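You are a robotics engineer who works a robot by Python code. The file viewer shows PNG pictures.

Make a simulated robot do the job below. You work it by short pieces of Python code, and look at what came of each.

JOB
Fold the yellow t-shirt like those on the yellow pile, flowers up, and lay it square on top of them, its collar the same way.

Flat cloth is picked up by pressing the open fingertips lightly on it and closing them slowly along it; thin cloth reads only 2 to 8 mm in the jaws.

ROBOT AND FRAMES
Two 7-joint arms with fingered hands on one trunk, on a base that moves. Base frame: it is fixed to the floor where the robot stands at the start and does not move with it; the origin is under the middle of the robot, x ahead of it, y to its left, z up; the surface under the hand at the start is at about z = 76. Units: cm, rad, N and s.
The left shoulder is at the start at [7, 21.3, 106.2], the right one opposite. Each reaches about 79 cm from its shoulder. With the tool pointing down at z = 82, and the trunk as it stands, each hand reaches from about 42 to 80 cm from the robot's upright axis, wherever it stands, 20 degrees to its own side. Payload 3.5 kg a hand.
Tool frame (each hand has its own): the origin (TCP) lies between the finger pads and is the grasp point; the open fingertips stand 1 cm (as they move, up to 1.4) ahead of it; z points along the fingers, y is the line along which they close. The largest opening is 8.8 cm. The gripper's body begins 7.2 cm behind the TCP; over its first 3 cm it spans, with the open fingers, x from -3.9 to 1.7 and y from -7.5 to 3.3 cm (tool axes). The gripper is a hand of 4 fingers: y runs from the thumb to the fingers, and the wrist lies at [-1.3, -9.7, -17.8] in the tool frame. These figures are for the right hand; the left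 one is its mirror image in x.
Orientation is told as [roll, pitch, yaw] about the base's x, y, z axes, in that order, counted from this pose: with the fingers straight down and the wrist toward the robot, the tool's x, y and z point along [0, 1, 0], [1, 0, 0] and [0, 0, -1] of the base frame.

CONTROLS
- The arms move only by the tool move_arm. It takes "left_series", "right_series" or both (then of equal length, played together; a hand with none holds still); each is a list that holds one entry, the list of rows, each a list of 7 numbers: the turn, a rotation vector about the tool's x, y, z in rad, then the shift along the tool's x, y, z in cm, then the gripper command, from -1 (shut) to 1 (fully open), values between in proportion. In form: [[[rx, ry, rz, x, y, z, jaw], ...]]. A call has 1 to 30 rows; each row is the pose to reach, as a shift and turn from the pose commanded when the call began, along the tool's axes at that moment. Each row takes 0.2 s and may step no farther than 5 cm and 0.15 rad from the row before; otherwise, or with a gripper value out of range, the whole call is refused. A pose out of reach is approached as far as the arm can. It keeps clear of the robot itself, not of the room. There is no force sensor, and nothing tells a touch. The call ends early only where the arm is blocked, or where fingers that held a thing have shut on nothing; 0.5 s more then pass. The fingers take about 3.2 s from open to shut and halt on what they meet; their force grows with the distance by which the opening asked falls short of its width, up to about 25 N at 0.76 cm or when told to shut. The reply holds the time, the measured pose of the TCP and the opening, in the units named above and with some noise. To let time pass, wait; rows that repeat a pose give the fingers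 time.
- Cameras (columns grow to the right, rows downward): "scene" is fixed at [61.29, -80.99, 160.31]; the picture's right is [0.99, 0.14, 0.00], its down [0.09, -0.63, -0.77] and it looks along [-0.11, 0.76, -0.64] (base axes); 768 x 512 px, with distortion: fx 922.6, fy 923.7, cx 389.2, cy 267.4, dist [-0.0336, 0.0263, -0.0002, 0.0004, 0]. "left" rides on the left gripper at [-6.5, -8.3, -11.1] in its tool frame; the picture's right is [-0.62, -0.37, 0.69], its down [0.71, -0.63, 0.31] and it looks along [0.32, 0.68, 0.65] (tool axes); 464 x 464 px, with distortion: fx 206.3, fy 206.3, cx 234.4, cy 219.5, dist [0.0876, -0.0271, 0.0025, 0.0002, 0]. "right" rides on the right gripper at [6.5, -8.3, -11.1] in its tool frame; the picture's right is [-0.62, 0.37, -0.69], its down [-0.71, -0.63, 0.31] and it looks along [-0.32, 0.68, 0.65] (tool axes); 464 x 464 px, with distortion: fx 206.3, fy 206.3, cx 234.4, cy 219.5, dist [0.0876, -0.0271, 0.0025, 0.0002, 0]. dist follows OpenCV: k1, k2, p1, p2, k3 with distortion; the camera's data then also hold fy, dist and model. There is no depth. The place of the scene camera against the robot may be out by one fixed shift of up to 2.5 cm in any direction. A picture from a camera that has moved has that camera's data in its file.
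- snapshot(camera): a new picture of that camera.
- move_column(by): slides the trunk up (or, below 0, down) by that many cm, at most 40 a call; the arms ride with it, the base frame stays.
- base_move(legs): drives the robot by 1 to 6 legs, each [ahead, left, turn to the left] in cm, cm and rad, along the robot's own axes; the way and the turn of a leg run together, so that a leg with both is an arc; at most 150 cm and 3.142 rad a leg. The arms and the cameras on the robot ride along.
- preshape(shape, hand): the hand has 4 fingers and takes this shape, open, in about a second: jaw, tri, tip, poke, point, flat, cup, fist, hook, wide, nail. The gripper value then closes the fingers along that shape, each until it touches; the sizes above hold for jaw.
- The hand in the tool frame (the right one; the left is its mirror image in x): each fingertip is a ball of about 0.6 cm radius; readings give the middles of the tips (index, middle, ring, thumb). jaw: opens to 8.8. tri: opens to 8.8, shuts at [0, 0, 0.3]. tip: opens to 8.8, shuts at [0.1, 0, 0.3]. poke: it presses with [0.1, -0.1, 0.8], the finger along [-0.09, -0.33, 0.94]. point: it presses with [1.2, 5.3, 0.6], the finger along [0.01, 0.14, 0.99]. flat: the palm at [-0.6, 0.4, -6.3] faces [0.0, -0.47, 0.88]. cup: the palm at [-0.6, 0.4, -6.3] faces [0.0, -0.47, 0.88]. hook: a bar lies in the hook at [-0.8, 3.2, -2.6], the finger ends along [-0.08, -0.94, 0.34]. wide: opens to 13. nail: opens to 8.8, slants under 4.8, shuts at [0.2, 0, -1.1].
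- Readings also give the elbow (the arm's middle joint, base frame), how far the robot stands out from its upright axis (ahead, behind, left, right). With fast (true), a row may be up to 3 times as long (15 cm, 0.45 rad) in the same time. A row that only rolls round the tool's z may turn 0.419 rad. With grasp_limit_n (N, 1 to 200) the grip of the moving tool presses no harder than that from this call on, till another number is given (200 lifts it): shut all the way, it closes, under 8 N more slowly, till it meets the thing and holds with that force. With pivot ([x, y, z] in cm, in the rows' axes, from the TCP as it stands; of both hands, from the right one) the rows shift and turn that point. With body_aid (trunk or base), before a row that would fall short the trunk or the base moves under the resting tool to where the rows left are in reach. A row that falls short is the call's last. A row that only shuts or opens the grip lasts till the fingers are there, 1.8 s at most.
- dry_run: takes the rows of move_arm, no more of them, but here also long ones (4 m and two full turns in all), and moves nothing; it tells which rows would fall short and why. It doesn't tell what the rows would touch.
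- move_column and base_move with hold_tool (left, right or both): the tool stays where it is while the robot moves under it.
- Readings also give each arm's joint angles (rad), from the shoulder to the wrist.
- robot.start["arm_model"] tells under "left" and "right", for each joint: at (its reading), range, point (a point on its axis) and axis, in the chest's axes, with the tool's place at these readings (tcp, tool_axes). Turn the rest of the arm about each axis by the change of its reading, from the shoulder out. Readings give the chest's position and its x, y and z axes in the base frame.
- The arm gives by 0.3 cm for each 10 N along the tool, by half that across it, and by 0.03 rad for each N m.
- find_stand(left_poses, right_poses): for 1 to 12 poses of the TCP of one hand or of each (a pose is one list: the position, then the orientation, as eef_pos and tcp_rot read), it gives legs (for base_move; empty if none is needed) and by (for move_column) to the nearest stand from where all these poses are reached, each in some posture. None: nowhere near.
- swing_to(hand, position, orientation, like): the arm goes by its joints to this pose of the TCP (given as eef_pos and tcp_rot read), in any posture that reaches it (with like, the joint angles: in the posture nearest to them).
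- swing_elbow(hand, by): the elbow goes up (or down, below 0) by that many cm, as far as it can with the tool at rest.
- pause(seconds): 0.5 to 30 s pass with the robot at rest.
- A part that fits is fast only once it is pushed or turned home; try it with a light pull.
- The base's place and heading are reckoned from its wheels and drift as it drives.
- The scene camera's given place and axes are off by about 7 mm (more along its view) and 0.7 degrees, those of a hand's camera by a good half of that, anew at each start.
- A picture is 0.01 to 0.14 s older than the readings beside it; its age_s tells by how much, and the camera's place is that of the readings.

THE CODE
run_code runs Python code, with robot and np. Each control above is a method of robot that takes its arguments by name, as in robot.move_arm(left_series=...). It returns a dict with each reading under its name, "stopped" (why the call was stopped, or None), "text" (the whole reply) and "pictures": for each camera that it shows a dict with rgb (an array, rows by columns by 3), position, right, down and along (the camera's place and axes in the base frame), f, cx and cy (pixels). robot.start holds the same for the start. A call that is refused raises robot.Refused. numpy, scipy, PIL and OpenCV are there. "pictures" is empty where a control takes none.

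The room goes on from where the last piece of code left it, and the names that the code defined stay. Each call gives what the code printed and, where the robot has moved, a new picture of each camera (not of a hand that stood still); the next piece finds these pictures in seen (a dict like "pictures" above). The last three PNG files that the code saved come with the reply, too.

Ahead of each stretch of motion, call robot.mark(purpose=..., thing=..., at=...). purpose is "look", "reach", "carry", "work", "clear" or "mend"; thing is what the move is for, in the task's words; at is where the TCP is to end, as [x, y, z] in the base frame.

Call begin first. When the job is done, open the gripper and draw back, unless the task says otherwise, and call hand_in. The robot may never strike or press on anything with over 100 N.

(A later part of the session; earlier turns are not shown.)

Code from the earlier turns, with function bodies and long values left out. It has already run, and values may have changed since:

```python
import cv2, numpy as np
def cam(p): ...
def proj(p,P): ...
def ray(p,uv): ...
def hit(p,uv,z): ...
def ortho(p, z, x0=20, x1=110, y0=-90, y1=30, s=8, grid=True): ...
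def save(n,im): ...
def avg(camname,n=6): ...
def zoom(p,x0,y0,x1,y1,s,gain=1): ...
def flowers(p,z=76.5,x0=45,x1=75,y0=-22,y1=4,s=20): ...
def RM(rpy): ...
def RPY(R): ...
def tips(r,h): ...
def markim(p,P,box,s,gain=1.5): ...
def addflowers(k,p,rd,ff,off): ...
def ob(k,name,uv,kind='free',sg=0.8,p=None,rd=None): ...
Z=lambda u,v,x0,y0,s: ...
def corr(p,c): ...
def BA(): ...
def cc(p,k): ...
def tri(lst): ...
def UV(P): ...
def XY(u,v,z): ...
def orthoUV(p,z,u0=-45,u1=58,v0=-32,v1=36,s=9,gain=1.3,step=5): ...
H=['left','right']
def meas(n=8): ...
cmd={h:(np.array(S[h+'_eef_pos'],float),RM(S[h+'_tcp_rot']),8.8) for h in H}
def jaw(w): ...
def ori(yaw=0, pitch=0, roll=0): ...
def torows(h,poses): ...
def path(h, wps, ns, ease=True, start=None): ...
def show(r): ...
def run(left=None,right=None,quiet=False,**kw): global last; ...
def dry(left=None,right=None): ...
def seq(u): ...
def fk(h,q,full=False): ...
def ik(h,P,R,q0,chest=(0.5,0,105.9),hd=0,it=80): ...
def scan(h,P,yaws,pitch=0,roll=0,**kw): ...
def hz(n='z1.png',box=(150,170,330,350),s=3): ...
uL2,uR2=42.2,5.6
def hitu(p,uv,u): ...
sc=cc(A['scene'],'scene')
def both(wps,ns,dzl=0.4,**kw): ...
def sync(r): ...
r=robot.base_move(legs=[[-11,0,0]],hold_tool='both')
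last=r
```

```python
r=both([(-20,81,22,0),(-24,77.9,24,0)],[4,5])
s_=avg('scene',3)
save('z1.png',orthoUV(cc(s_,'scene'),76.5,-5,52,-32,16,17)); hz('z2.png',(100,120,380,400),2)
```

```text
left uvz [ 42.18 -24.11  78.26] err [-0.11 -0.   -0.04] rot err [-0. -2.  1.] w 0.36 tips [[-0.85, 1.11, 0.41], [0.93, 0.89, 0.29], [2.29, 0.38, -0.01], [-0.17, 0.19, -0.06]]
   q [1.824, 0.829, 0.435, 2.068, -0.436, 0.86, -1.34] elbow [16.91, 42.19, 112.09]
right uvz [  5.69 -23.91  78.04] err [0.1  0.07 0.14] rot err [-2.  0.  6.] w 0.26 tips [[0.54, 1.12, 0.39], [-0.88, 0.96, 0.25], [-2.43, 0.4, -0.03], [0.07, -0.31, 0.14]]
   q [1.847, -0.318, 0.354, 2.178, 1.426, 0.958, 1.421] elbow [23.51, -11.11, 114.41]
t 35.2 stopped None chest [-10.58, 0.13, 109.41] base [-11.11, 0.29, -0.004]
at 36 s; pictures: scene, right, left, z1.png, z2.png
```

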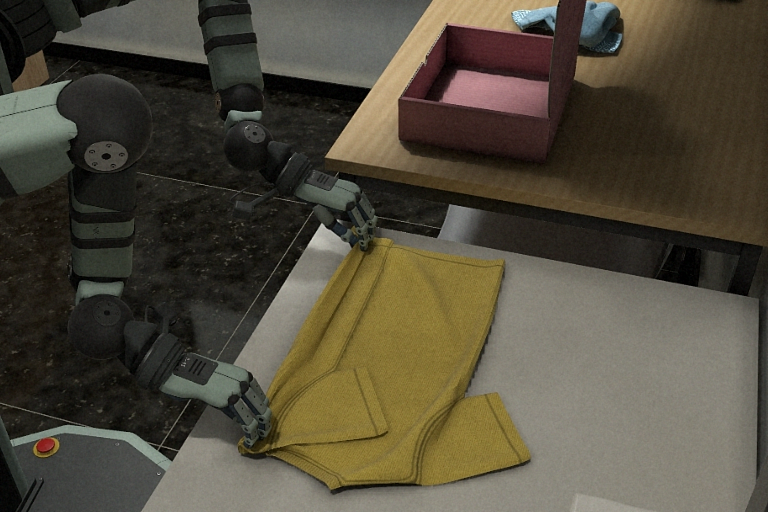

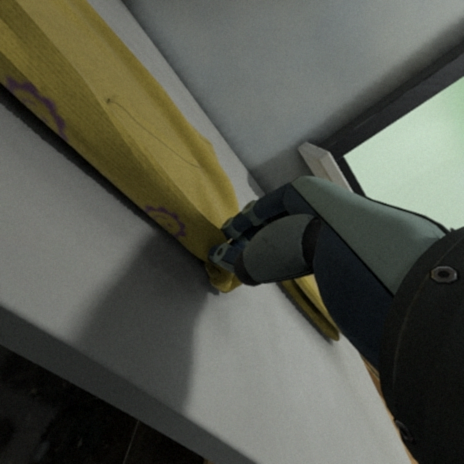

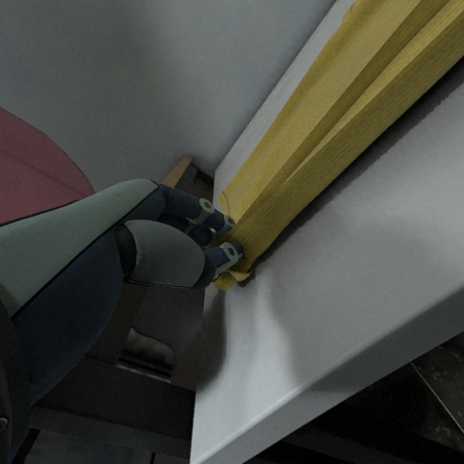

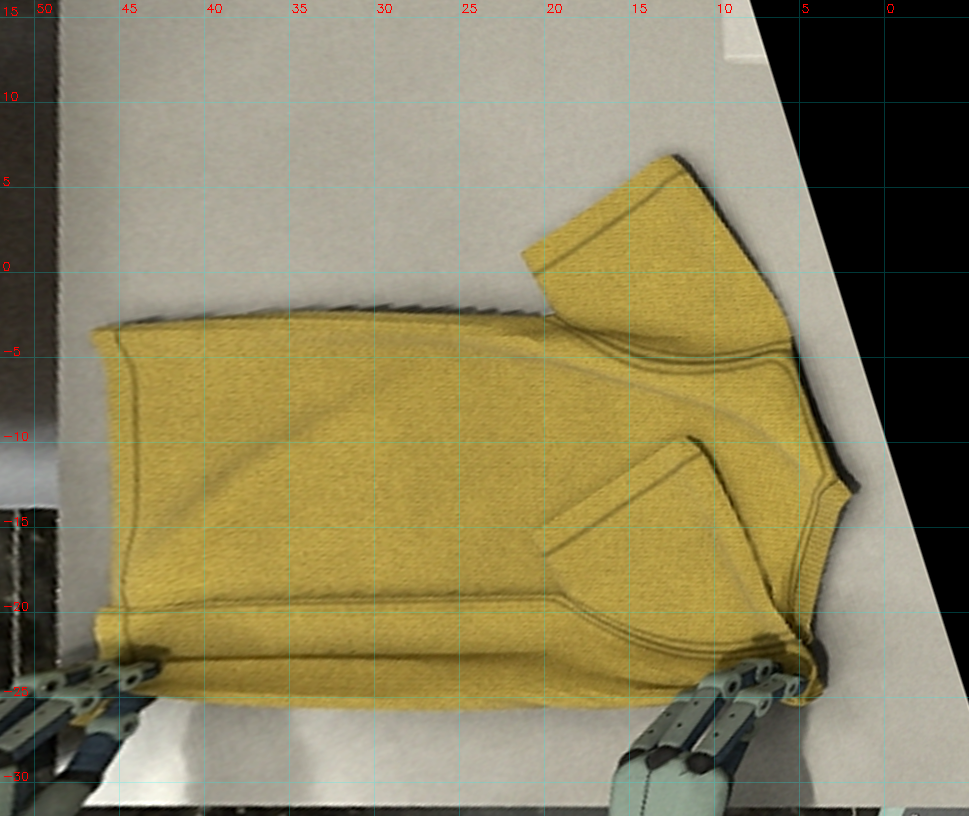

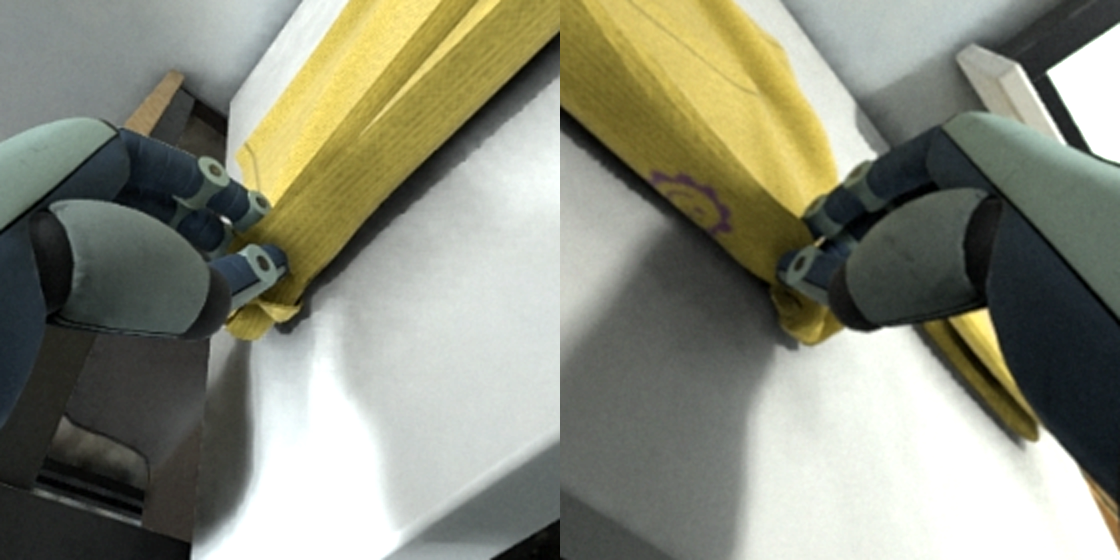

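```python
robot.mark(purpose="clear",thing="yellow t-shirt",at=list(map(float,XY(8,-20,90))))
pl=[(XY(uL2,-24,78.3),ori(0,24),2.0),(XY(uL2,-24.2,78.5),ori(0,24),3.5)];pr=[(XY(uR2,-24,77.9),ori(0,24),2.0),(XY(uR2,-24.2,78.1),ori(0,24),3.5)]
pl+=path('left',[(XY(uL2,-25.2,82),ori(0,22),4.5),(XY(uL2,-20,90),ori(0,10),4.5)],[4,5],start=pl[-1])
pr+=path('right',[(XY(uR2,-25.2,82),ori(0,22),4.5),(XY(8,-20,90),ori(0,10),4.5)],[4,5],start=pr[-1])
r=run(pl,pr)
s_=avg('scene',3)
save('z1.png',orthoUV(cc(s_,'scene'),76.5,-5,52,-32,16,17)); save('z2.png',zoom(s_,200,200,580,512,2.7,1.5))
```

```text
left uvz [ 42.1  -20.    89.88] err [-0.02 -0.1  -0.12] rot err [-2. -1. -5.] w 4.32 tips [[-0.45, 2.8, 0.32], [0.95, 2.8, 0.29], [2.25, 2.91, 0.07], [-0.04, -2.87, 0.3]]
   q [2.295, 0.684, 0.597, 1.979, 0.478, 0.363, -0.618] elbow [15.59, 38.68, 123.39]
right uvz [  7.99 -19.97  89.98] err [ 0.03 -0.02 -0.02] rot err [ 2. -4.  1.] w 4.44 tips [[0.52, 2.96, 0.28], [-0.86, 2.88, 0.3], [-2.34, 2.83, 0.04], [0.01, -2.92, 0.18]]
   q [2.393, 0.171, 0.625, 2.166, 0.84, 0.443, 0.37] elbow [17.81, -24.57, 129.29]
t 39.8 stopped None chest [-10.55, 0.07, 109.34] base [-11.11, 0.29, -0.004]
at 40 s; pictures: scene, right, left, z1.png, z2.png
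```

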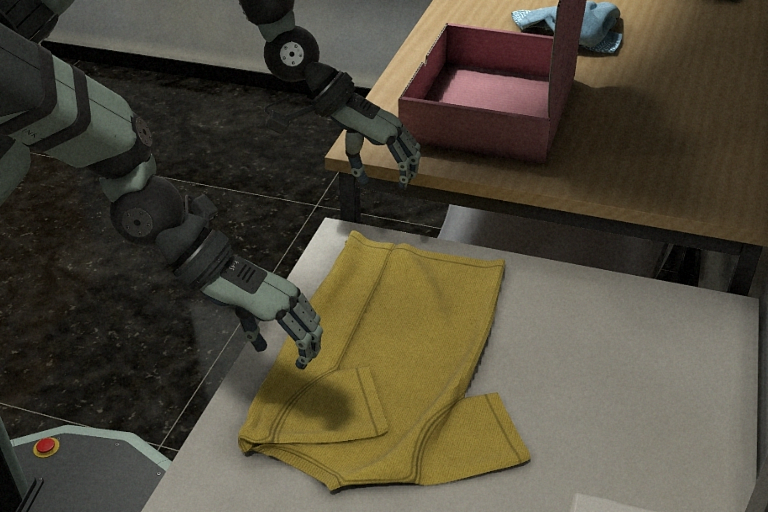

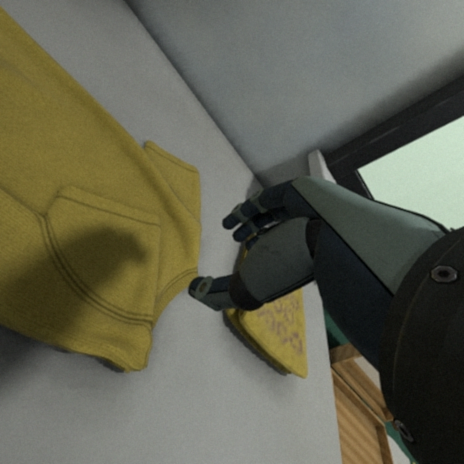

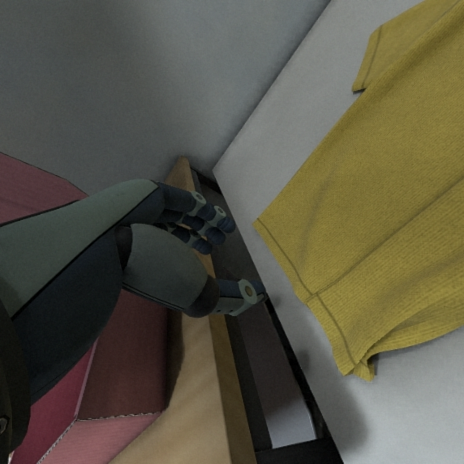

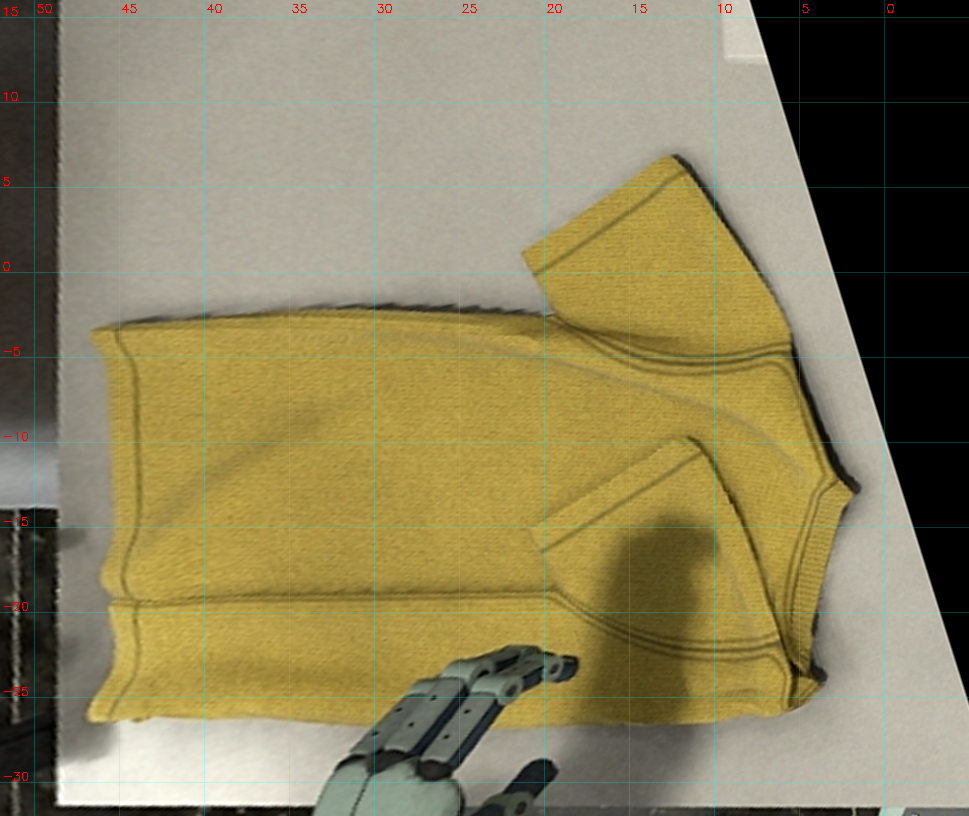

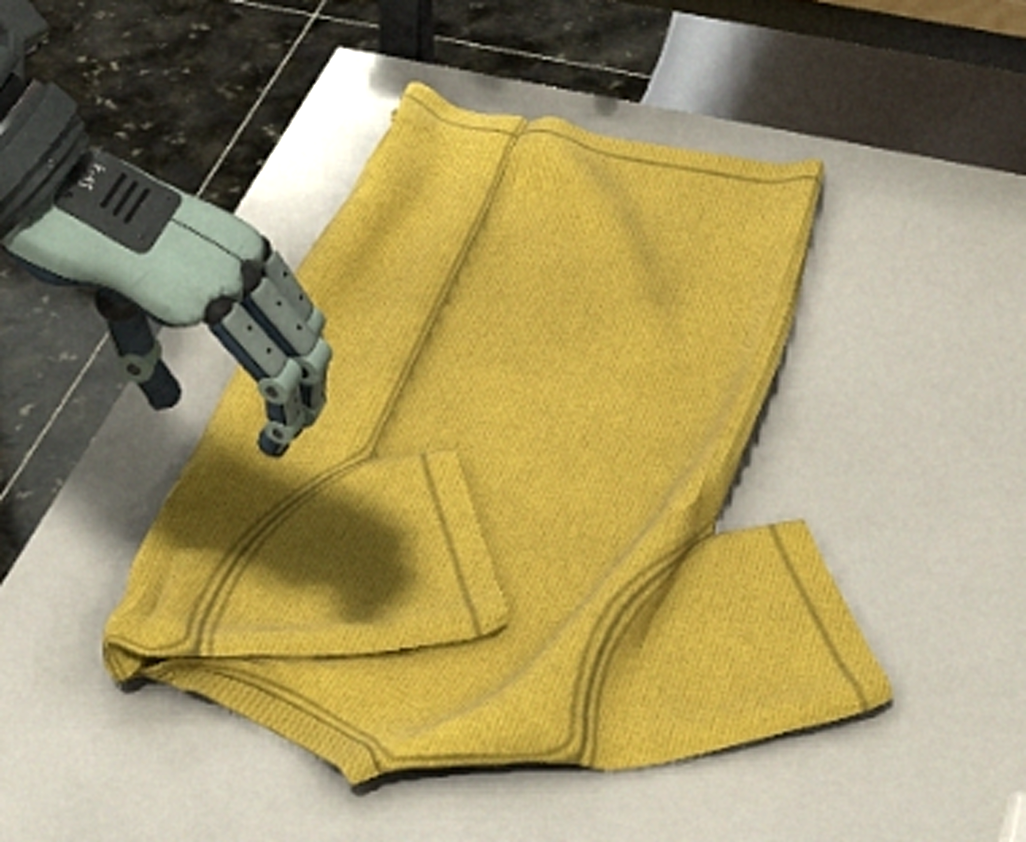

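```python
D0={k:avg(k,3) for k in H}
robot.mark(purpose="reach",thing="yellow t-shirt",at=list(map(float,XY(14.3,3,76.5))))
pl=path('left',[(XY(42,-10,87),ori(0,3),4),(XY(42,-4.2,81),ori(0,-3),3.5)],[4,5]);pr=path('right',[(XY(12,-6,87.5),ori(0,3),4.2),(XY(14.3,3.2,81),ori(0,-3),3.8)],[4,5])
d=dry(pl,pr)
if 'short' not in d['text']:
    r=run(pl,pr)
    D1={k:avg(k,3) for k in H}
    save('z1.png',np.hstack([orthoUV(cc(D1['left'],'left'),76.5,20,52,-20,12,15),orthoUV(cc(D1['right'],'right'),76.5,-2,30,-20,12,15)]))
    save('z2.png',np.hstack([orthoUV(cc(D0['left'],'left'),76.5,20,52,-32,12,15),orthoUV(cc(D0['right'],'right'),76.5,-2,30,-32,12,15)]))
```

```text
right hand would fall short: row 8, 9 (row 8: the arm is stretched; short by 0.8 cm and 0.0 rad; no clear posture reaches the last pose from here; it does with the base 10.0 cm ahead and 0.0 to the left; it does with the tool turned by [0.314, -0.419, -0.017] rad about the base axes; with body_aid the robot looks for a place from which the rows are in reach)
left fingertips at the last pose, as now bent (base frame): [[63.6, 16.5, 80.6], [63.8, 17.9, 80.6], [64.1, 19.2, 80.9], [58.1, 17.9, 80.9]]
right fingertips at the last pose, as now bent (base frame): [[66.8, -10.9, 80.7], [66.5, -12.3, 80.7], [66.3, -13.6, 81.0], [61.0, -10.5, 81.1]]
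at 40 s; pictures: scene
```

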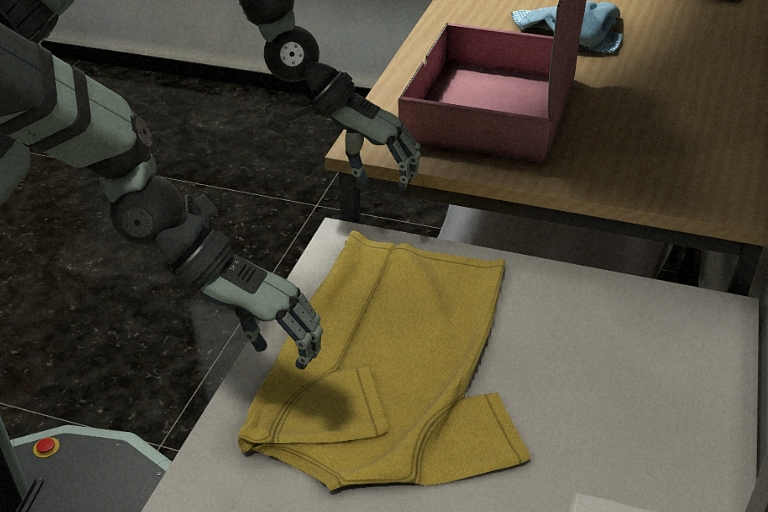

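```python
def chk(h,P,R,chest,hd=0,q0=None):
    q,e,J=ik(h,P,R,q0 if q0 is not None else last[h+'_joint angles'],chest,hd)
    return f"e{e:.1f} q4={q[3]:.2f} q5={q[4]:.2f}"
for cz in (109,104,100,96,92):
    ch=(-10.3,0.1,cz-.3)
    print(cz,[chk('right',XY(14.3,3.2,76.4),ori(0,p),ch) for p in (-3,0)],chk('left',XY(42,-4,77),ori(0,-3),ch),chk('right',XY(14.3,-21,79),ori(0,25),ch))
Y=range(-105,136,15)
for cz in (100,94):
  ch=(-10.3,0.1,cz-.3); print('--',cz)
  for u in (4,24,43):
    for h in H:
        for v in (-24,-12): scan(h,XY(u,v,77.5),Y,chest=ch)
```

```text
109 ['e1.8 q4=0.07 q5=0.00', 'e1.1 q4=0.13 q5=0.00'] e0.0 q4=0.53 q5=0.40 e0.0 q4=1.95 q5=1.27
104 ['e0.8 q4=0.20 q5=0.00', 'e0.2 q4=0.20 q5=0.00'] e0.0 q4=0.67 q5=0.46 e0.0 q4=2.06 q5=1.23
100 ['e0.4 q4=0.20 q5=0.00', 'e0.0 q4=0.22 q5=0.33'] e0.0 q4=0.72 q5=0.50 e0.0 q4=2.13 q5=1.18
96 ['e0.3 q4=0.20 q5=0.00', 'e0.0 q4=0.24 q5=0.43'] e0.0 q4=0.72 q5=0.54 e0.0 q4=2.17 q5=1.14
92 ['e0.3 q4=0.20 q5=0.00', 'e0.0 q4=0.24 q5=0.42'] e0.0 q4=0.69 q5=0.58 e0.0 q4=2.19 q5=1.10
-- 100
left [  4. -24.  78.] 0 -105:ok -90:ok -75:ok -60:ok -45:ok -30:ok -15:ok 0:ok 15:2.4 30:5.1 45:7.5 60:9.7 75:11.4 90:12.7 105:13.5 120:13.8 135:13.6
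left [  4. -12.  78.] 0 -105:4.6 -90:2.7 -75:1.2 -60:0.2 -45:0.3 -30:ok -15:0.4 0:1.7 15:3.1 30:4.8 45:6.7 60:8.6 75:10.7 90:13.1 105:15.8 120:18.1 135:20.3
right [  4. -24.  78.] 0 -105:ok -90:ok -75:ok -60:ok -45:ok -30:ok -15:ok 0:ok 15:ok 30:ok 45:ok 60:ok 75:ok 90:ok 105:ok 120:ok 135:ok
right [  4. -12.  78.] 0 -105:1.9 -90:0.3 -75:ok -60:ok -45:ok -30:ok -15:ok 0:ok 15:ok 30:ok 45:ok 60:ok 75:ok 90:ok 105:ok 120:ok 135:ok
left [ 24. -24.  78.] 0 -105:ok -90:ok -75:ok -60:ok -45:ok -30:ok -15:ok 0:ok 15:ok 30:ok 45:ok 60:ok 75:0.5 90:2.2 105:3.5 120:4.5 135:5.0
left [ 24. -12.  78.] 0 -105:1.0 -90:ok -75:ok -60:ok -45:ok -30:ok -15:ok 0:ok 15:ok 30:ok 45:ok 60:2.0 75:4.6 90:6.9 105:8.8 120:10.4 135:7.6
right [ 24. -24.  78.] 0 -105:7.3 -90:6.6 -75:5.5 -60:3.9 -45:2.0 -30:ok -15:ok 0:ok 15:ok 30:ok 45:ok 60:ok 75:ok 90:ok 105:ok 120:ok 135:ok
right [ 24. -12.  78.] 0 -105:11.4 -90:10.0 -75:8.2 -60:6.0 -45:3.5 -30:0.8 -15:ok 0:ok 15:ok 30:ok 45:ok 60:ok 75:ok 90:ok 105:ok 120:0.9 135:2.8
left [ 43. -24.  78.] 0 -105:ok -90:ok -75:ok -60:ok -45:ok -30:ok -15:ok 0:ok 15:ok 30:ok 45:ok 60:ok 75:ok 90:ok 105:ok 120:ok 135:ok
left [ 43. -12.  78.] 0 -105:2.8 -90:1.0 -75:ok -60:ok -45:ok -30:ok -15:ok 0:ok 15:ok 30:ok 45:ok 60:ok 75:ok 90:ok 105:ok 120:1.0 135:2.8
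right [ 43. -24.  78.] 0 -105:18.6 -90:18.1 -75:17.1 -60:15.5 -45:13.3 -30:11.0 -15:8.4 0:5.9 15:3.2 30:1.1 45:ok 60:ok 75:ok 90:ok 105:1.0 120:2.6 135:4.6
right [ 43. -12.  78.] 0 -105:19.8 -90:17.6 -75:15.8 -60:13.7 -45:11.7 -30:9.6 -15:7.6 0:5.9 15:4.6 30:3.8 45:3.2 60:3.8 75:5.1 90:7.0 105:9.9 120:8.5 135:10.5
-- 94
left [  4. -24.  78.] 0 -105:ok -90:ok -75:ok -60:ok -45:ok -30:ok -15:ok 0:ok 15:2.3 30:4.9 45:7.3 60:9.5 75:11.3 90:12.7 105:13.6 120:14.0 135:13.9
left [  4. -12.  78.] 0 -105:4.4 -90:2.5 -75:1.1 -60:0.1 -45:ok -30:0.2 -15:1.0 0:2.5 15:4.6 30:7.1 45:9.7 60:12.3 75:14.6 90:16.7 105:18.2 120:19.2 135:19.3
right [  4. -24.  78.] 0 -105:ok -90:ok -75:ok -60:ok -45:ok -30:ok -15:ok 0:ok 15:ok 30:ok 45:ok 60:ok 75:ok 90:ok 105:ok 120:ok 135:ok
right [  4. -12.  78.] 0 -105:2.6 -90:0.8 -75:ok -60:ok -45:ok -30:ok -15:ok 0:ok 15:ok 30:ok 45:ok 60:ok 75:ok 90:ok 105:ok 120:ok 135:ok
left [ 24. -24.  78.] 0 -105:ok -90:ok -75:ok -60:ok -45:ok -30:ok -15:ok 0:ok 15:ok 30:ok 45:ok 60:ok 75:0.5 90:2.4 105:3.9 120:5.0 135:5.6
left [ 24. -12.  78.] 0 -105:0.9 -90:ok -75:ok -60:ok -45:ok -30:ok -15:ok 0:ok 15:ok 30:ok 45:ok 60:2.3 75:4.9 90:7.2 105:9.2 120:10.8 135:7.0
right [ 24. -24.  78.] 0 -105:7.7 -90:6.9 -75:5.7 -60:4.0 -45:1.9 -30:ok -15:ok 0:ok 15:ok 30:ok 45:ok 60:ok 75:ok 90:ok 105:ok 120:ok 135:ok
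right [ 24. -12.  78.] 0 -105:11.8 -90:10.4 -75:8.5 -60:6.3 -45:3.8 -30:1.1 -15:ok 0:ok 15:ok 30:ok 45:ok 60:ok 75:ok 90:ok 105:ok 120:0.8 135:2.7
left [ 43. -24.  78.] 0 -105:ok -90:ok -75:ok -60:ok -45:ok -30:ok -15:ok 0:ok 15:ok 30:ok 45:ok 60:ok 75:ok 90:ok 105:ok 120:ok 135:0.2
left [ 43. -12.  78.] 0 -105:2.8 -90:0.9 -75:ok -60:ok -45:ok -30:ok -15:ok 0:ok 15:ok 30:ok 45:ok 60:ok 75:ok 90:0.4 105:ok 120:0.9 135:2.7
right [ 43. -24.  78.] 0 -105:18.5 -90:18.0 -75:17.1 -60:15.4 -45:13.4 -30:11.1 -15:8.6 0:6.0 15:3.6 30:1.5 45:ok 60:ok 75:ok 90:ok 105:0.8 120:2.4 135:4.3
right [ 43. -12.  78.] 0 -105:21.1 -90:18.6 -75:16.3 -60:14.1 -45:12.1 -30:10.1 -15:8.2 0:6.5 15:5.4 30:4.5 45:3.6 60:4.1 75:5.4 90:7.2 105:9.6 120:8.4 135:10.3
at 40 s; pictures: none, as the robot has not moved
```

```python
def ikc(h,P,R,chest,hd,seeds):
    best=(9e9,None)
    for q0 in seeds:
        q,e,J=ik(h,P,R,q0,chest,hd,it=50)
        if e<best[0]: best=(e,q)
        if e<.1: break
    return best
seeds={'left':[[2.2,.6,.6,1.8,.4,.3,-.6],[2.0,.2,.9,1.2,1.0,-.3,.8],[1.5,-.2,.5,1.2,.5,-.6,1.2],[2,1.2,.5,1.6,0,.3,-2]],'right':[[2.3,.1,-.3,1.8,-.3,.2,.3],[1.8,.7,-.8,1.2,-.4,.2,1.5],[1.5,.5,-1.,1.,-.6,-.3,2.0]]}
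sets={'s2':[('left',42,-4,77,0,-3,0),('right',14.3,3.2,76.4,0,-3,0),('right',14.3,-21,79,0,20,0)],
's3b':[('left',43,-23.5,77.3,72,5,-8),('right',43,-12.5,77,108,5,8),('left',5,-23.5,79,72,20,-8),('right',5,-12.5,79,108,20,8)],
's3a':[('left',43,-12.5,77.3,-65,0,0),('right',43,-23.5,77,90,0,0),('left',5,-12.5,79,-80,-10,0),('right',5,-23.5,79,90,20,0)],
's4':[('left',21,-23.5,77.3,72,0,-8),('right',21,-12,77,108,0,8)],
'pile':[('left',-8,-13,81,-18,25,-8),('right',-20,-13,81,18,25,8),('left',-8,4,101,-18,30,-8),('right',-20,4,101,18,30,8)]}
for bx,by,hd in [(-5,0,0),(-2,0,0),(2,0,0),(-2,0,.15),(0,-5,.15),(0,-5,.3),(0,-10,0),(0,-15,0),(-3,-15,0),(0,-10,-.15)]:
    ch=(bx+.7,by,103)
    print((bx,by,hd),{k:[round(ikc(h,XY(u,v,z),ori(y,p,ro),ch,hd,seeds[h])[0],1) for h,u,v,z,y,p,ro in L_] for k,L_ in sets.items()})
```

```text
(-5, 0, 0) {'s2': [np.float64(0.0), np.float64(0.0), np.float64(0.0)], 's3b': [np.float64(0.0), np.float64(4.4), np.float64(12.3), np.float64(0.0)], 's3a': [np.float64(0.0), np.float64(0.0), np.float64(0.5), np.float64(0.0)], 's4': [np.float64(0.6), np.float64(0.0)], 'pile': [np.float64(0.0), np.float64(0.0), np.float64(6.4), np.float64(0.0)]}
(-2, 0, 0) {'s2': [np.float64(0.0), np.float64(0.0), np.float64(0.5)], 's3b': [np.float64(0.0), np.float64(2.5), np.float64(13.9), np.float64(0.0)], 's3a': [np.float64(0.0), np.float64(0.0), np.float64(0.0), np.float64(0.0)], 's4': [np.float64(0.9), np.float64(0.0)], 'pile': [np.float64(0.0), np.float64(0.0), np.float64(5.2), np.float64(0.0)]}
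(2, 0, 0) {'s2': [np.float64(0.0), np.float64(0.0), np.float64(1.7)], 's3b': [np.float64(0.0), np.float64(0.3), np.float64(16.1), np.float64(0.0)], 's3a': [np.float64(0.0), np.float64(0.0), np.float64(0.0), np.float64(0.0)], 's4': [np.float64(1.5), np.float64(0.0)], 'pile': [np.float64(0.0), np.float64(0.0), np.float64(3.9), np.float64(0.0)]}
(-2, 0, 0.15) {'s2': [np.float64(0.0), np.float64(0.0), np.float64(0.9)], 's3b': [np.float64(0.0), np.float64(0.0), np.float64(13.6), np.float64(0.0)], 's3a': [np.float64(0.0), np.float64(0.0), np.float64(3.0), np.float64(0.0)], 's4': [np.float64(3.3), np.float64(0.0)], 'pile': [np.float64(2.9), np.float64(0.0), np.float64(9.5), np.float64(0.0)]}
(0, -5, 0.15) {'s2': [np.float64(0.0), np.float64(0.0), np.float64(2.1)], 's3b': [np.float64(0.0), np.float64(0.5), np.float64(14.2), np.float64(0.0)], 's3a': [np.float64(0.0), np.float64(0.0), np.float64(0.0), np.float64(0.0)], 's4': [np.float64(0.8), np.float64(0.0)], 'pile': [np.float64(0.0), np.float64(0.0), np.float64(5.0), np.float64(0.0)]}
(0, -5, 0.3) {'s2': [np.float64(0.0), np.float64(0.0), np.float64(2.1)], 's3b': [np.float64(0.0), np.float64(0.0), np.float64(13.3), np.float64(0.0)], 's3a': [np.float64(0.0), np.float64(0.0), np.float64(3.0), np.float64(0.0)], 's4': [np.float64(3.0), np.float64(0.0)], 'pile': [np.float64(2.1), np.float64(0.0), np.float64(9.4), np.float64(0.0)]}
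(0, -10, 0) {'s2': [np.float64(0.0), np.float64(0.0), np.float64(3.4)], 's3b': [np.float64(0.0), np.float64(7.4), np.float64(11.2), np.float64(0.0)], 's3a': [np.float64(0.0), np.float64(3.2), np.float64(0.0), np.float64(0.0)], 's4': [np.float64(0.0), np.float64(0.0)], 'pile': [np.float64(0.0), np.float64(0.0), np.float64(0.0), np.float64(0.0)]}
(0, -15, 0) {'s2': [np.float64(0.0), np.float64(0.0), np.float64(4.9)], 's3b': [np.float64(0.0), np.float64(10.7), np.float64(8.7), np.float64(0.0)], 's3a': [np.float64(0.0), np.float64(7.3), np.float64(0.0), np.float64(0.0)], 's4': [np.float64(0.0), np.float64(0.0)], 'pile': [np.float64(0.0), np.float64(0.0), np.float64(0.0), np.float64(0.0)]}
(-3, -15, 0) {'s2': [np.float64(0.0), np.float64(1.1), np.float64(3.8)], 's3b': [np.float64(0.0), np.float64(12.2), np.float64(8.3), np.float64(0.0)], 's3a': [np.float64(0.0), np.float64(7.8), np.float64(0.0), np.float64(0.0)], 's4': [np.float64(0.0), np.float64(0.0)], 'pile': [np.float64(0.0), np.float64(0.0), np.float64(0.0), np.float64(0.0)]}
(0, -10, -0.15) {'s2': [np.float64(0.0), np.float64(0.0), np.float64(1.0)], 's3b': [np.float64(0.0), np.float64(11.6), np.float64(9.0), np.float64(0.0)], 's3a': [np.float64(0.0), np.float64(7.6), np.float64(0.0), np.float64(0.0)], 's4': [np.float64(0.0), np.float64(0.0)], 'pile': [np.float64(0.0), np.float64(0.0), np.float64(0.0), np.float64(0.0)]}
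at 40 s; pictures: none, as the robot has not moved
```

```python
robot.mark(purpose="reach",thing="yellow t-shirt",at=list(map(float,XY(14.3,3,76.5))))
r=robot.base_move(legs=[[7,0,0]]); r=robot.move_column(by=-5); last=r; sync(r); show(r)
pl=path('left',[(XY(42,-4.2,81),ori(0,-3),3.5)],[7]);pr=path('right',[(XY(13,-2,84),ori(0,1),4),(XY(14.3,3.2,81),ori(0,-3),3.8)],[4,3])
d=dry(pl,pr)
if 'short' not in d['text']:
    r=run(pl,pr)
    D1={k:avg(k,3) for k in H}
    save('z1.png',np.hstack([orthoUV(cc(D1['left'],'left'),76.5,20,52,-20,12,15),orthoUV(cc(D1['right'],'right'),76.5,-2,30,-20,12,15)]))
    save('z2.png',np.hstack([orthoUV(cc(D0['left'],'left'),76.5,20,52,-32,12,15),orthoUV(cc(D0['right'],'right'),76.5,-2,30,-32,12,15)]))
```

```text
left uvz [ 43.16 -13.21  85.  ] err [0. 0. 0.] rot err [0. 0. 0.] w 4.32 tips [[-0.45, 2.8, 0.32], [0.95, 2.8, 0.29], [2.25, 2.91, 0.07], [-0.04, -2.87, 0.3]]
   q [2.299, 0.684, 0.597, 1.981, 0.482, 0.363, -0.616] elbow [22.52, 38.7, 118.41]
right uvz [  9.05 -13.14  85.06] err [0. 0. 0.] rot err [0. 0. 0.] w 4.44 tips [[0.52, 2.96, 0.28], [-0.86, 2.88, 0.3], [-2.34, 2.83, 0.04], [0.01, -2.92, 0.18]]
   q [2.396, 0.171, 0.627, 2.164, 0.838, 0.435, 0.365] elbow [24.7, -24.68, 124.3]
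t 42.7 stopped None chest [-3.64, 0.04, 104.29] base [-3.8, -0.19, -0.001]
every row is in reach
left fingertips at the last pose, as now bent (base frame): [[63.7, 16.6, 80.6], [63.9, 18.0, 80.6], [64.2, 19.4, 80.9], [58.2, 18.0, 80.9]]
right fingertips at the last pose, as now bent (base frame): [[66.9, -10.9, 80.6], [66.6, -12.3, 80.6], [66.4, -13.7, 80.9], [61.1, -10.5, 81.0]]
left uvz [41.99 -4.08 80.93] err [ 0.11 -0.03 -0.07] rot err [-1. -5. -5.] w 3.55 tips [[-0.48, 2.45, 0.25], [0.92, 2.22, 0.27], [2.21, 2.39, 0.01], [0.05, -2.45, 0.23]]
   q [2.026, 0.344, 0.648, 1.332, 0.513, -0.106, -0.611] elbow [29.61, 29.6, 114.71]
right uvz [14.32  3.34 81.03] err [ 0.15 -0.01  0.03] rot err [-0. -0.  0.] w 3.94 tips [[0.51, 2.46, 0.21], [-0.88, 2.53, 0.28], [-2.29, 2.58, -0.04], [0.0, -2.58, 0.18]]
   q [1.965, -0.026, 0.525, 1.044, 0.628, -0.237, -0.131] elbow [31.19, -19.1, 113.4]
t 45.4 stopped None chest [-3.49, 0.02, 104.31] base [-3.8, -0.19, -0.001]
at 45 s; pictures: scene, right, left, z1.png, z2.png
```

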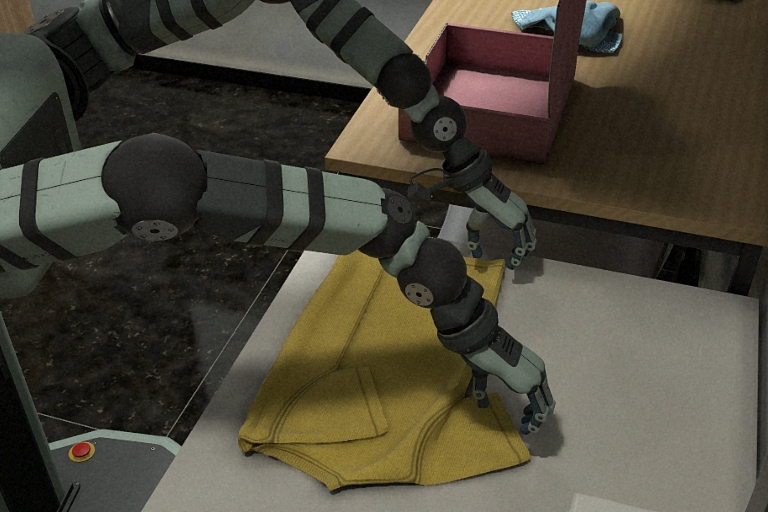

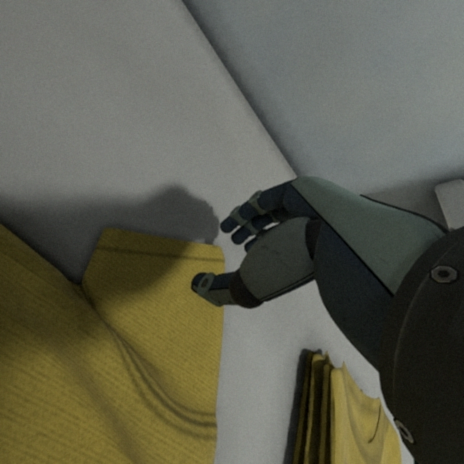

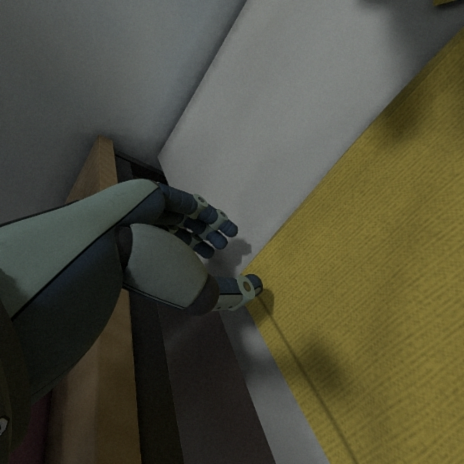

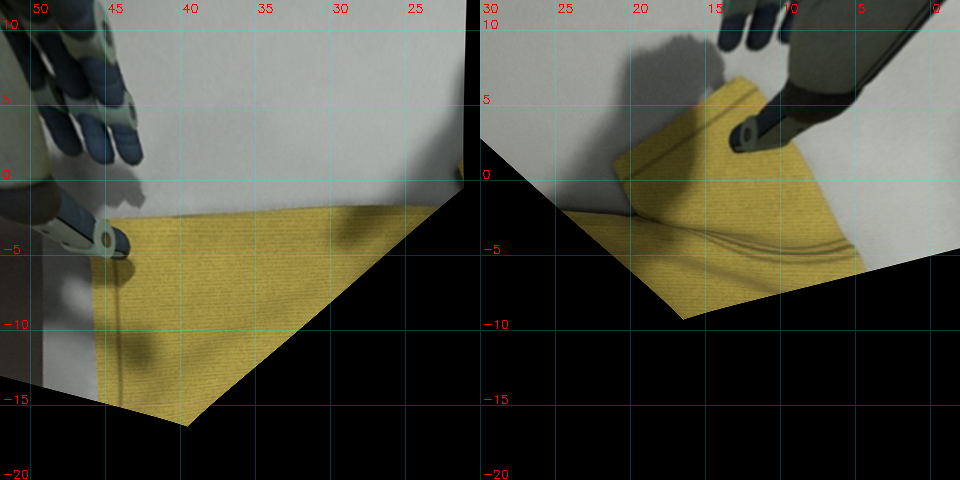

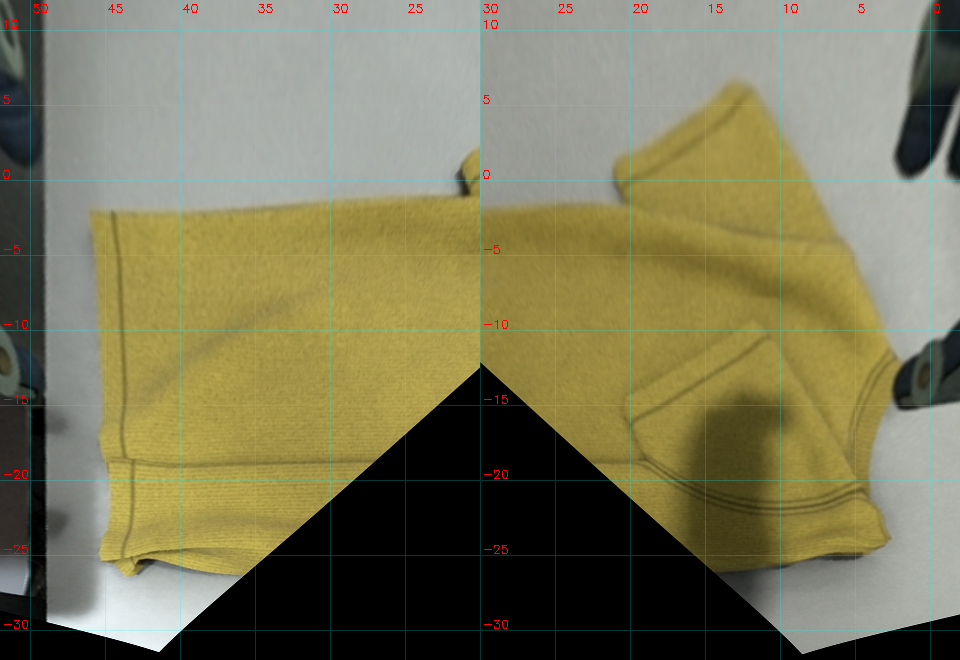

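```python
gl=lambda z,w:(XY(42.3,-4.1,z),ori(0,-3),w); gr=lambda z,w:(XY(14.2,3.7,z),ori(0,-3),w)
r=run(path('left',[gl(76.9,3.5)],[5]),path('right',[gr(76.6,3.8)],[5])); hz()
```

```text
left uvz [42.31 -3.9  77.35] err [ 0.2  -0.02  0.45] rot err [ -5. -12.  -2.] w 3.55 tips [[-0.56, 2.3, 0.33], [0.92, 2.22, 0.27], [2.21, 2.39, 0.01], [0.05, -2.45, 0.23]]
   q [1.937, 0.335, 0.628, 1.288, 0.452, -0.068, -0.62] elbow [30.41, 29.38, 112.39]
right uvz [14.26  3.8  76.84] err [0.11 0.04 0.24] rot err [-1. -4.  0.] w 3.94 tips [[0.51, 2.46, 0.21], [-0.88, 2.53, 0.28], [-2.29, 2.58, -0.04], [0.0, -2.58, 0.18]]
   q [1.855, -0.045, 0.496, 0.963, 0.586, -0.202, -0.129] elbow [32.0, -18.62, 110.12]
t 46.8 stopped None chest [-3.62, 0.02, 104.34] base [-3.8, -0.19, -0.001]
at 47 s; pictures: scene, right, left, z1.png
```

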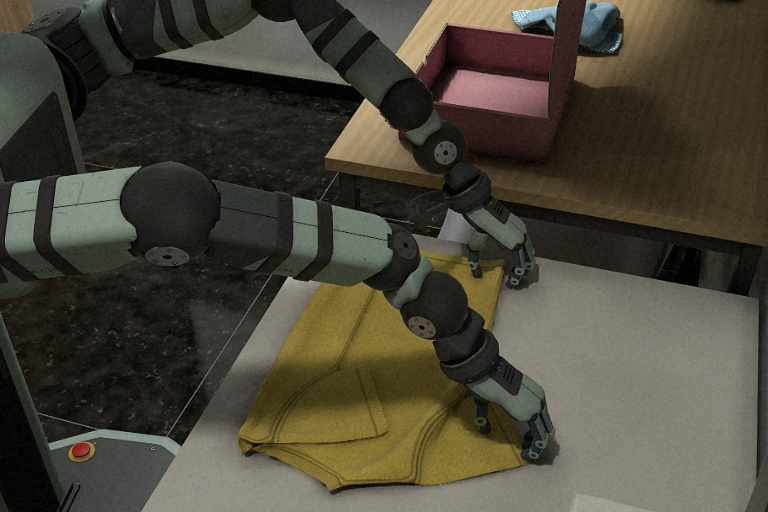

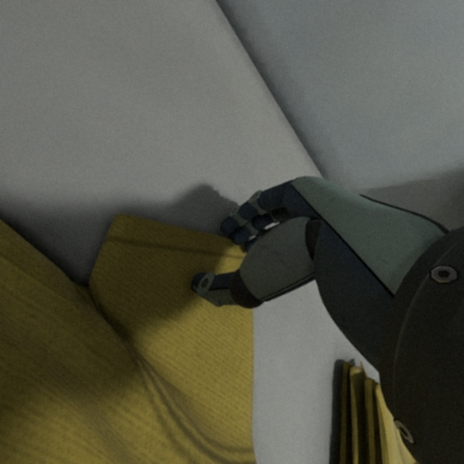

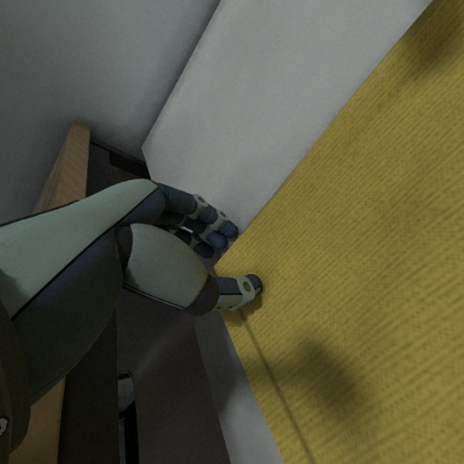

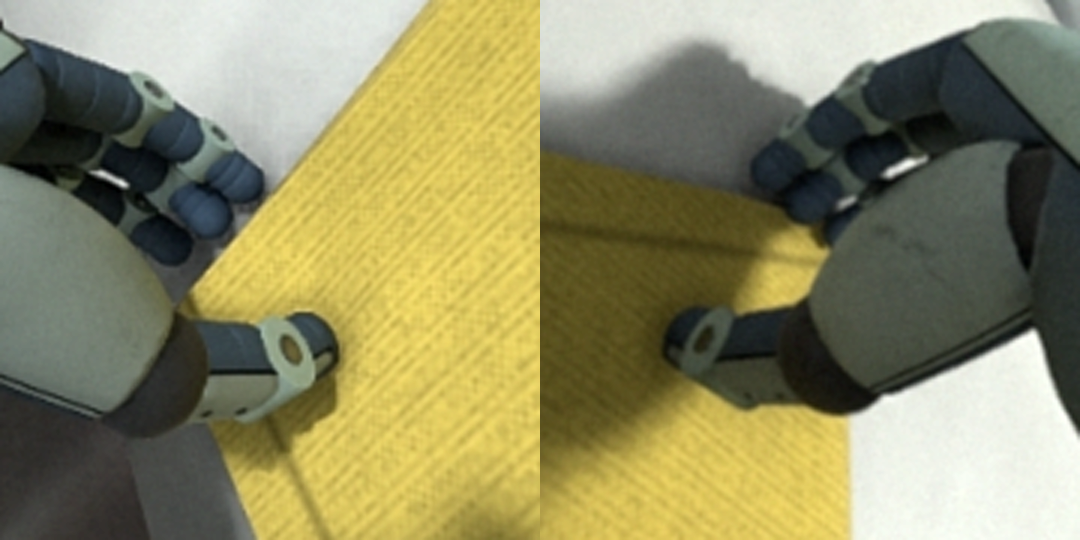

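```python
robot.mark(purpose="work",thing="yellow t-shirt",at=list(map(float,XY(14,-20.5,78.8))))
gl=lambda z,w:(XY(42.3,-4.1,z),ori(0,0),w); gr=lambda z,w:(XY(14.2,3.7,z),ori(0,0),w)
r=run([gl(76.9,w) for w in (3.5,3.0,2.5,2.0,1.5,0,0)],[gr(76.4,w) for w in (3.8,3.2,2.6,2.0,1.5,0,0)]); hz()
```

```text
left uvz [42.42 -3.93 77.19] err [0.19 0.09 0.29] rot err [ -4. -11.  -2.] w 0.79 tips [[-0.63, 0.92, 0.35], [0.87, 0.72, 0.22], [2.3, 0.62, 0.04], [-0.19, -0.2, -0.11]]
   q [1.944, 0.363, 0.627, 1.346, 0.419, 0.017, -0.62] elbow [30.2, 30.21, 112.39]
right uvz [14.2   3.79 76.54] err [ 0.09 -0.02  0.14] rot err [-2.  2.  0.] w 0.89 tips [[0.23, 1.0, 0.17], [-0.95, 0.76, 0.12], [-2.34, 0.7, 0.01], [0.07, 0.15, -0.22]]
   q [1.868, -0.033, 0.499, 1.028, 0.578, -0.113, -0.106] elbow [31.99, -18.9, 110.5]
t 50.1 stopped None chest [-3.57, 0.06, 104.32] base [-3.8, -0.19, -0.001]
at 50 s; pictures: scene, right, left, z1.png
```

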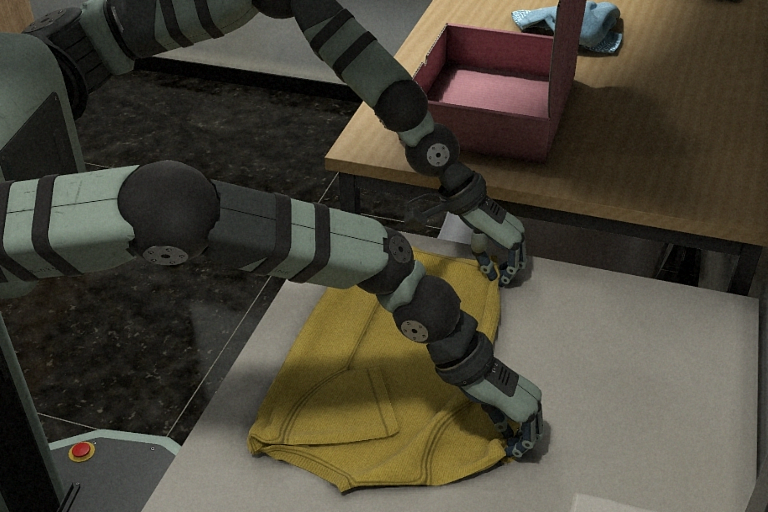

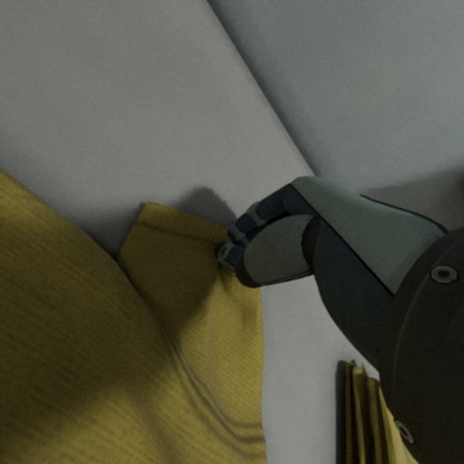

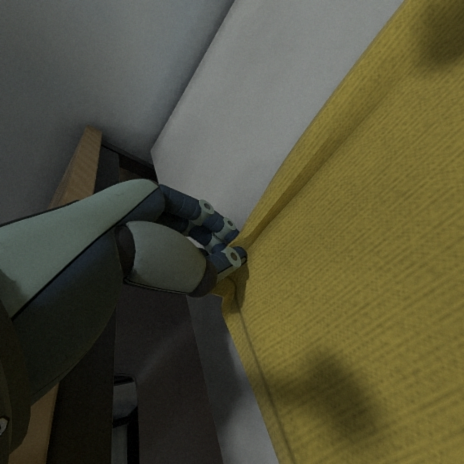

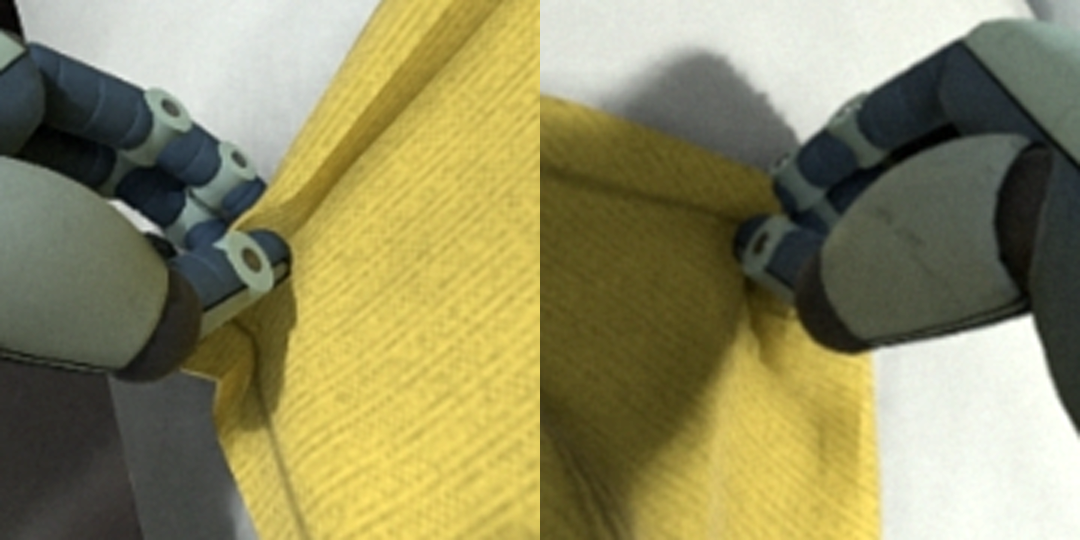

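```python
save('z2.png',orthoUV(cc(avg('scene',3),'scene'),76.5,-5,52,-32,16,17))
pl=path('left',[(XY(42.3,-4.6,79.8),ori(0,0),0),(XY(42.3,-7.5,82.6),ori(0,6),0),(XY(42.3,-10.8,81.8),ori(0,18),0)],[4,5,5])
pr=path('right',[(XY(14.2,2.2,81.5),ori(0,0),0),(XY(14.2,-6,87.2),ori(0,6),0),(XY(14.2,-15.5,84),ori(0,18),0)],[4,5,5])
d=dry(pl,pr)
if 'short' not in d['text']:
    r=run(pl,pr); s_=avg('scene',3)
    save('z1.png',orthoUV(cc(s_,'scene'),76.5,-5,52,-32,16,17)); save('z3.png',zoom(s_,200,200,580,512,2.7,1.5))
```

```text
every row is in reach
left fingertips at the last pose, as now bent (base frame): [[55.3, 18.0, 81.8], [55.3, 19.6, 81.8], [55.2, 21.2, 81.9], [54.4, 18.7, 81.9]]
right fingertips at the last pose, as now bent (base frame): [[46.5, -8.1, 84.0], [46.1, -9.2, 84.2], [45.7, -10.5, 84.2], [45.6, -8.2, 84.3]]
left uvz [ 42.4  -10.7   81.71] err [ 0.11  0.09 -0.09] rot err [0. 0. 0.] w 0.38 tips [[-0.87, 0.86, 0.27], [0.82, 0.6, 0.24], [2.29, 0.28, 0.08], [-0.12, -0.03, -0.04]]
   q [2.145, 0.656, 0.569, 1.944, 0.264, 0.579, -0.714] elbow [24.8, 38.1, 115.49]
right uvz [ 14.26 -15.41  84.06] err [0.09 0.04 0.06] rot err [4. 3. 2.] w 0.67 tips [[0.17, 1.02, 0.33], [-0.95, 0.71, 0.25], [-2.29, 0.63, 0.02], [-0.08, 0.19, -0.12]]
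   q [2.339, -0.127, 0.716, 2.182, 1.054, 0.525, 0.777] elbow [25.49, -15.7, 122.91]
t 54.1 stopped None chest [-3.57, 0.04, 104.33] base [-3.8, -0.19, -0.001]
at 54 s; pictures: scene, right, left, z2.png, z1.png, z3.png
```

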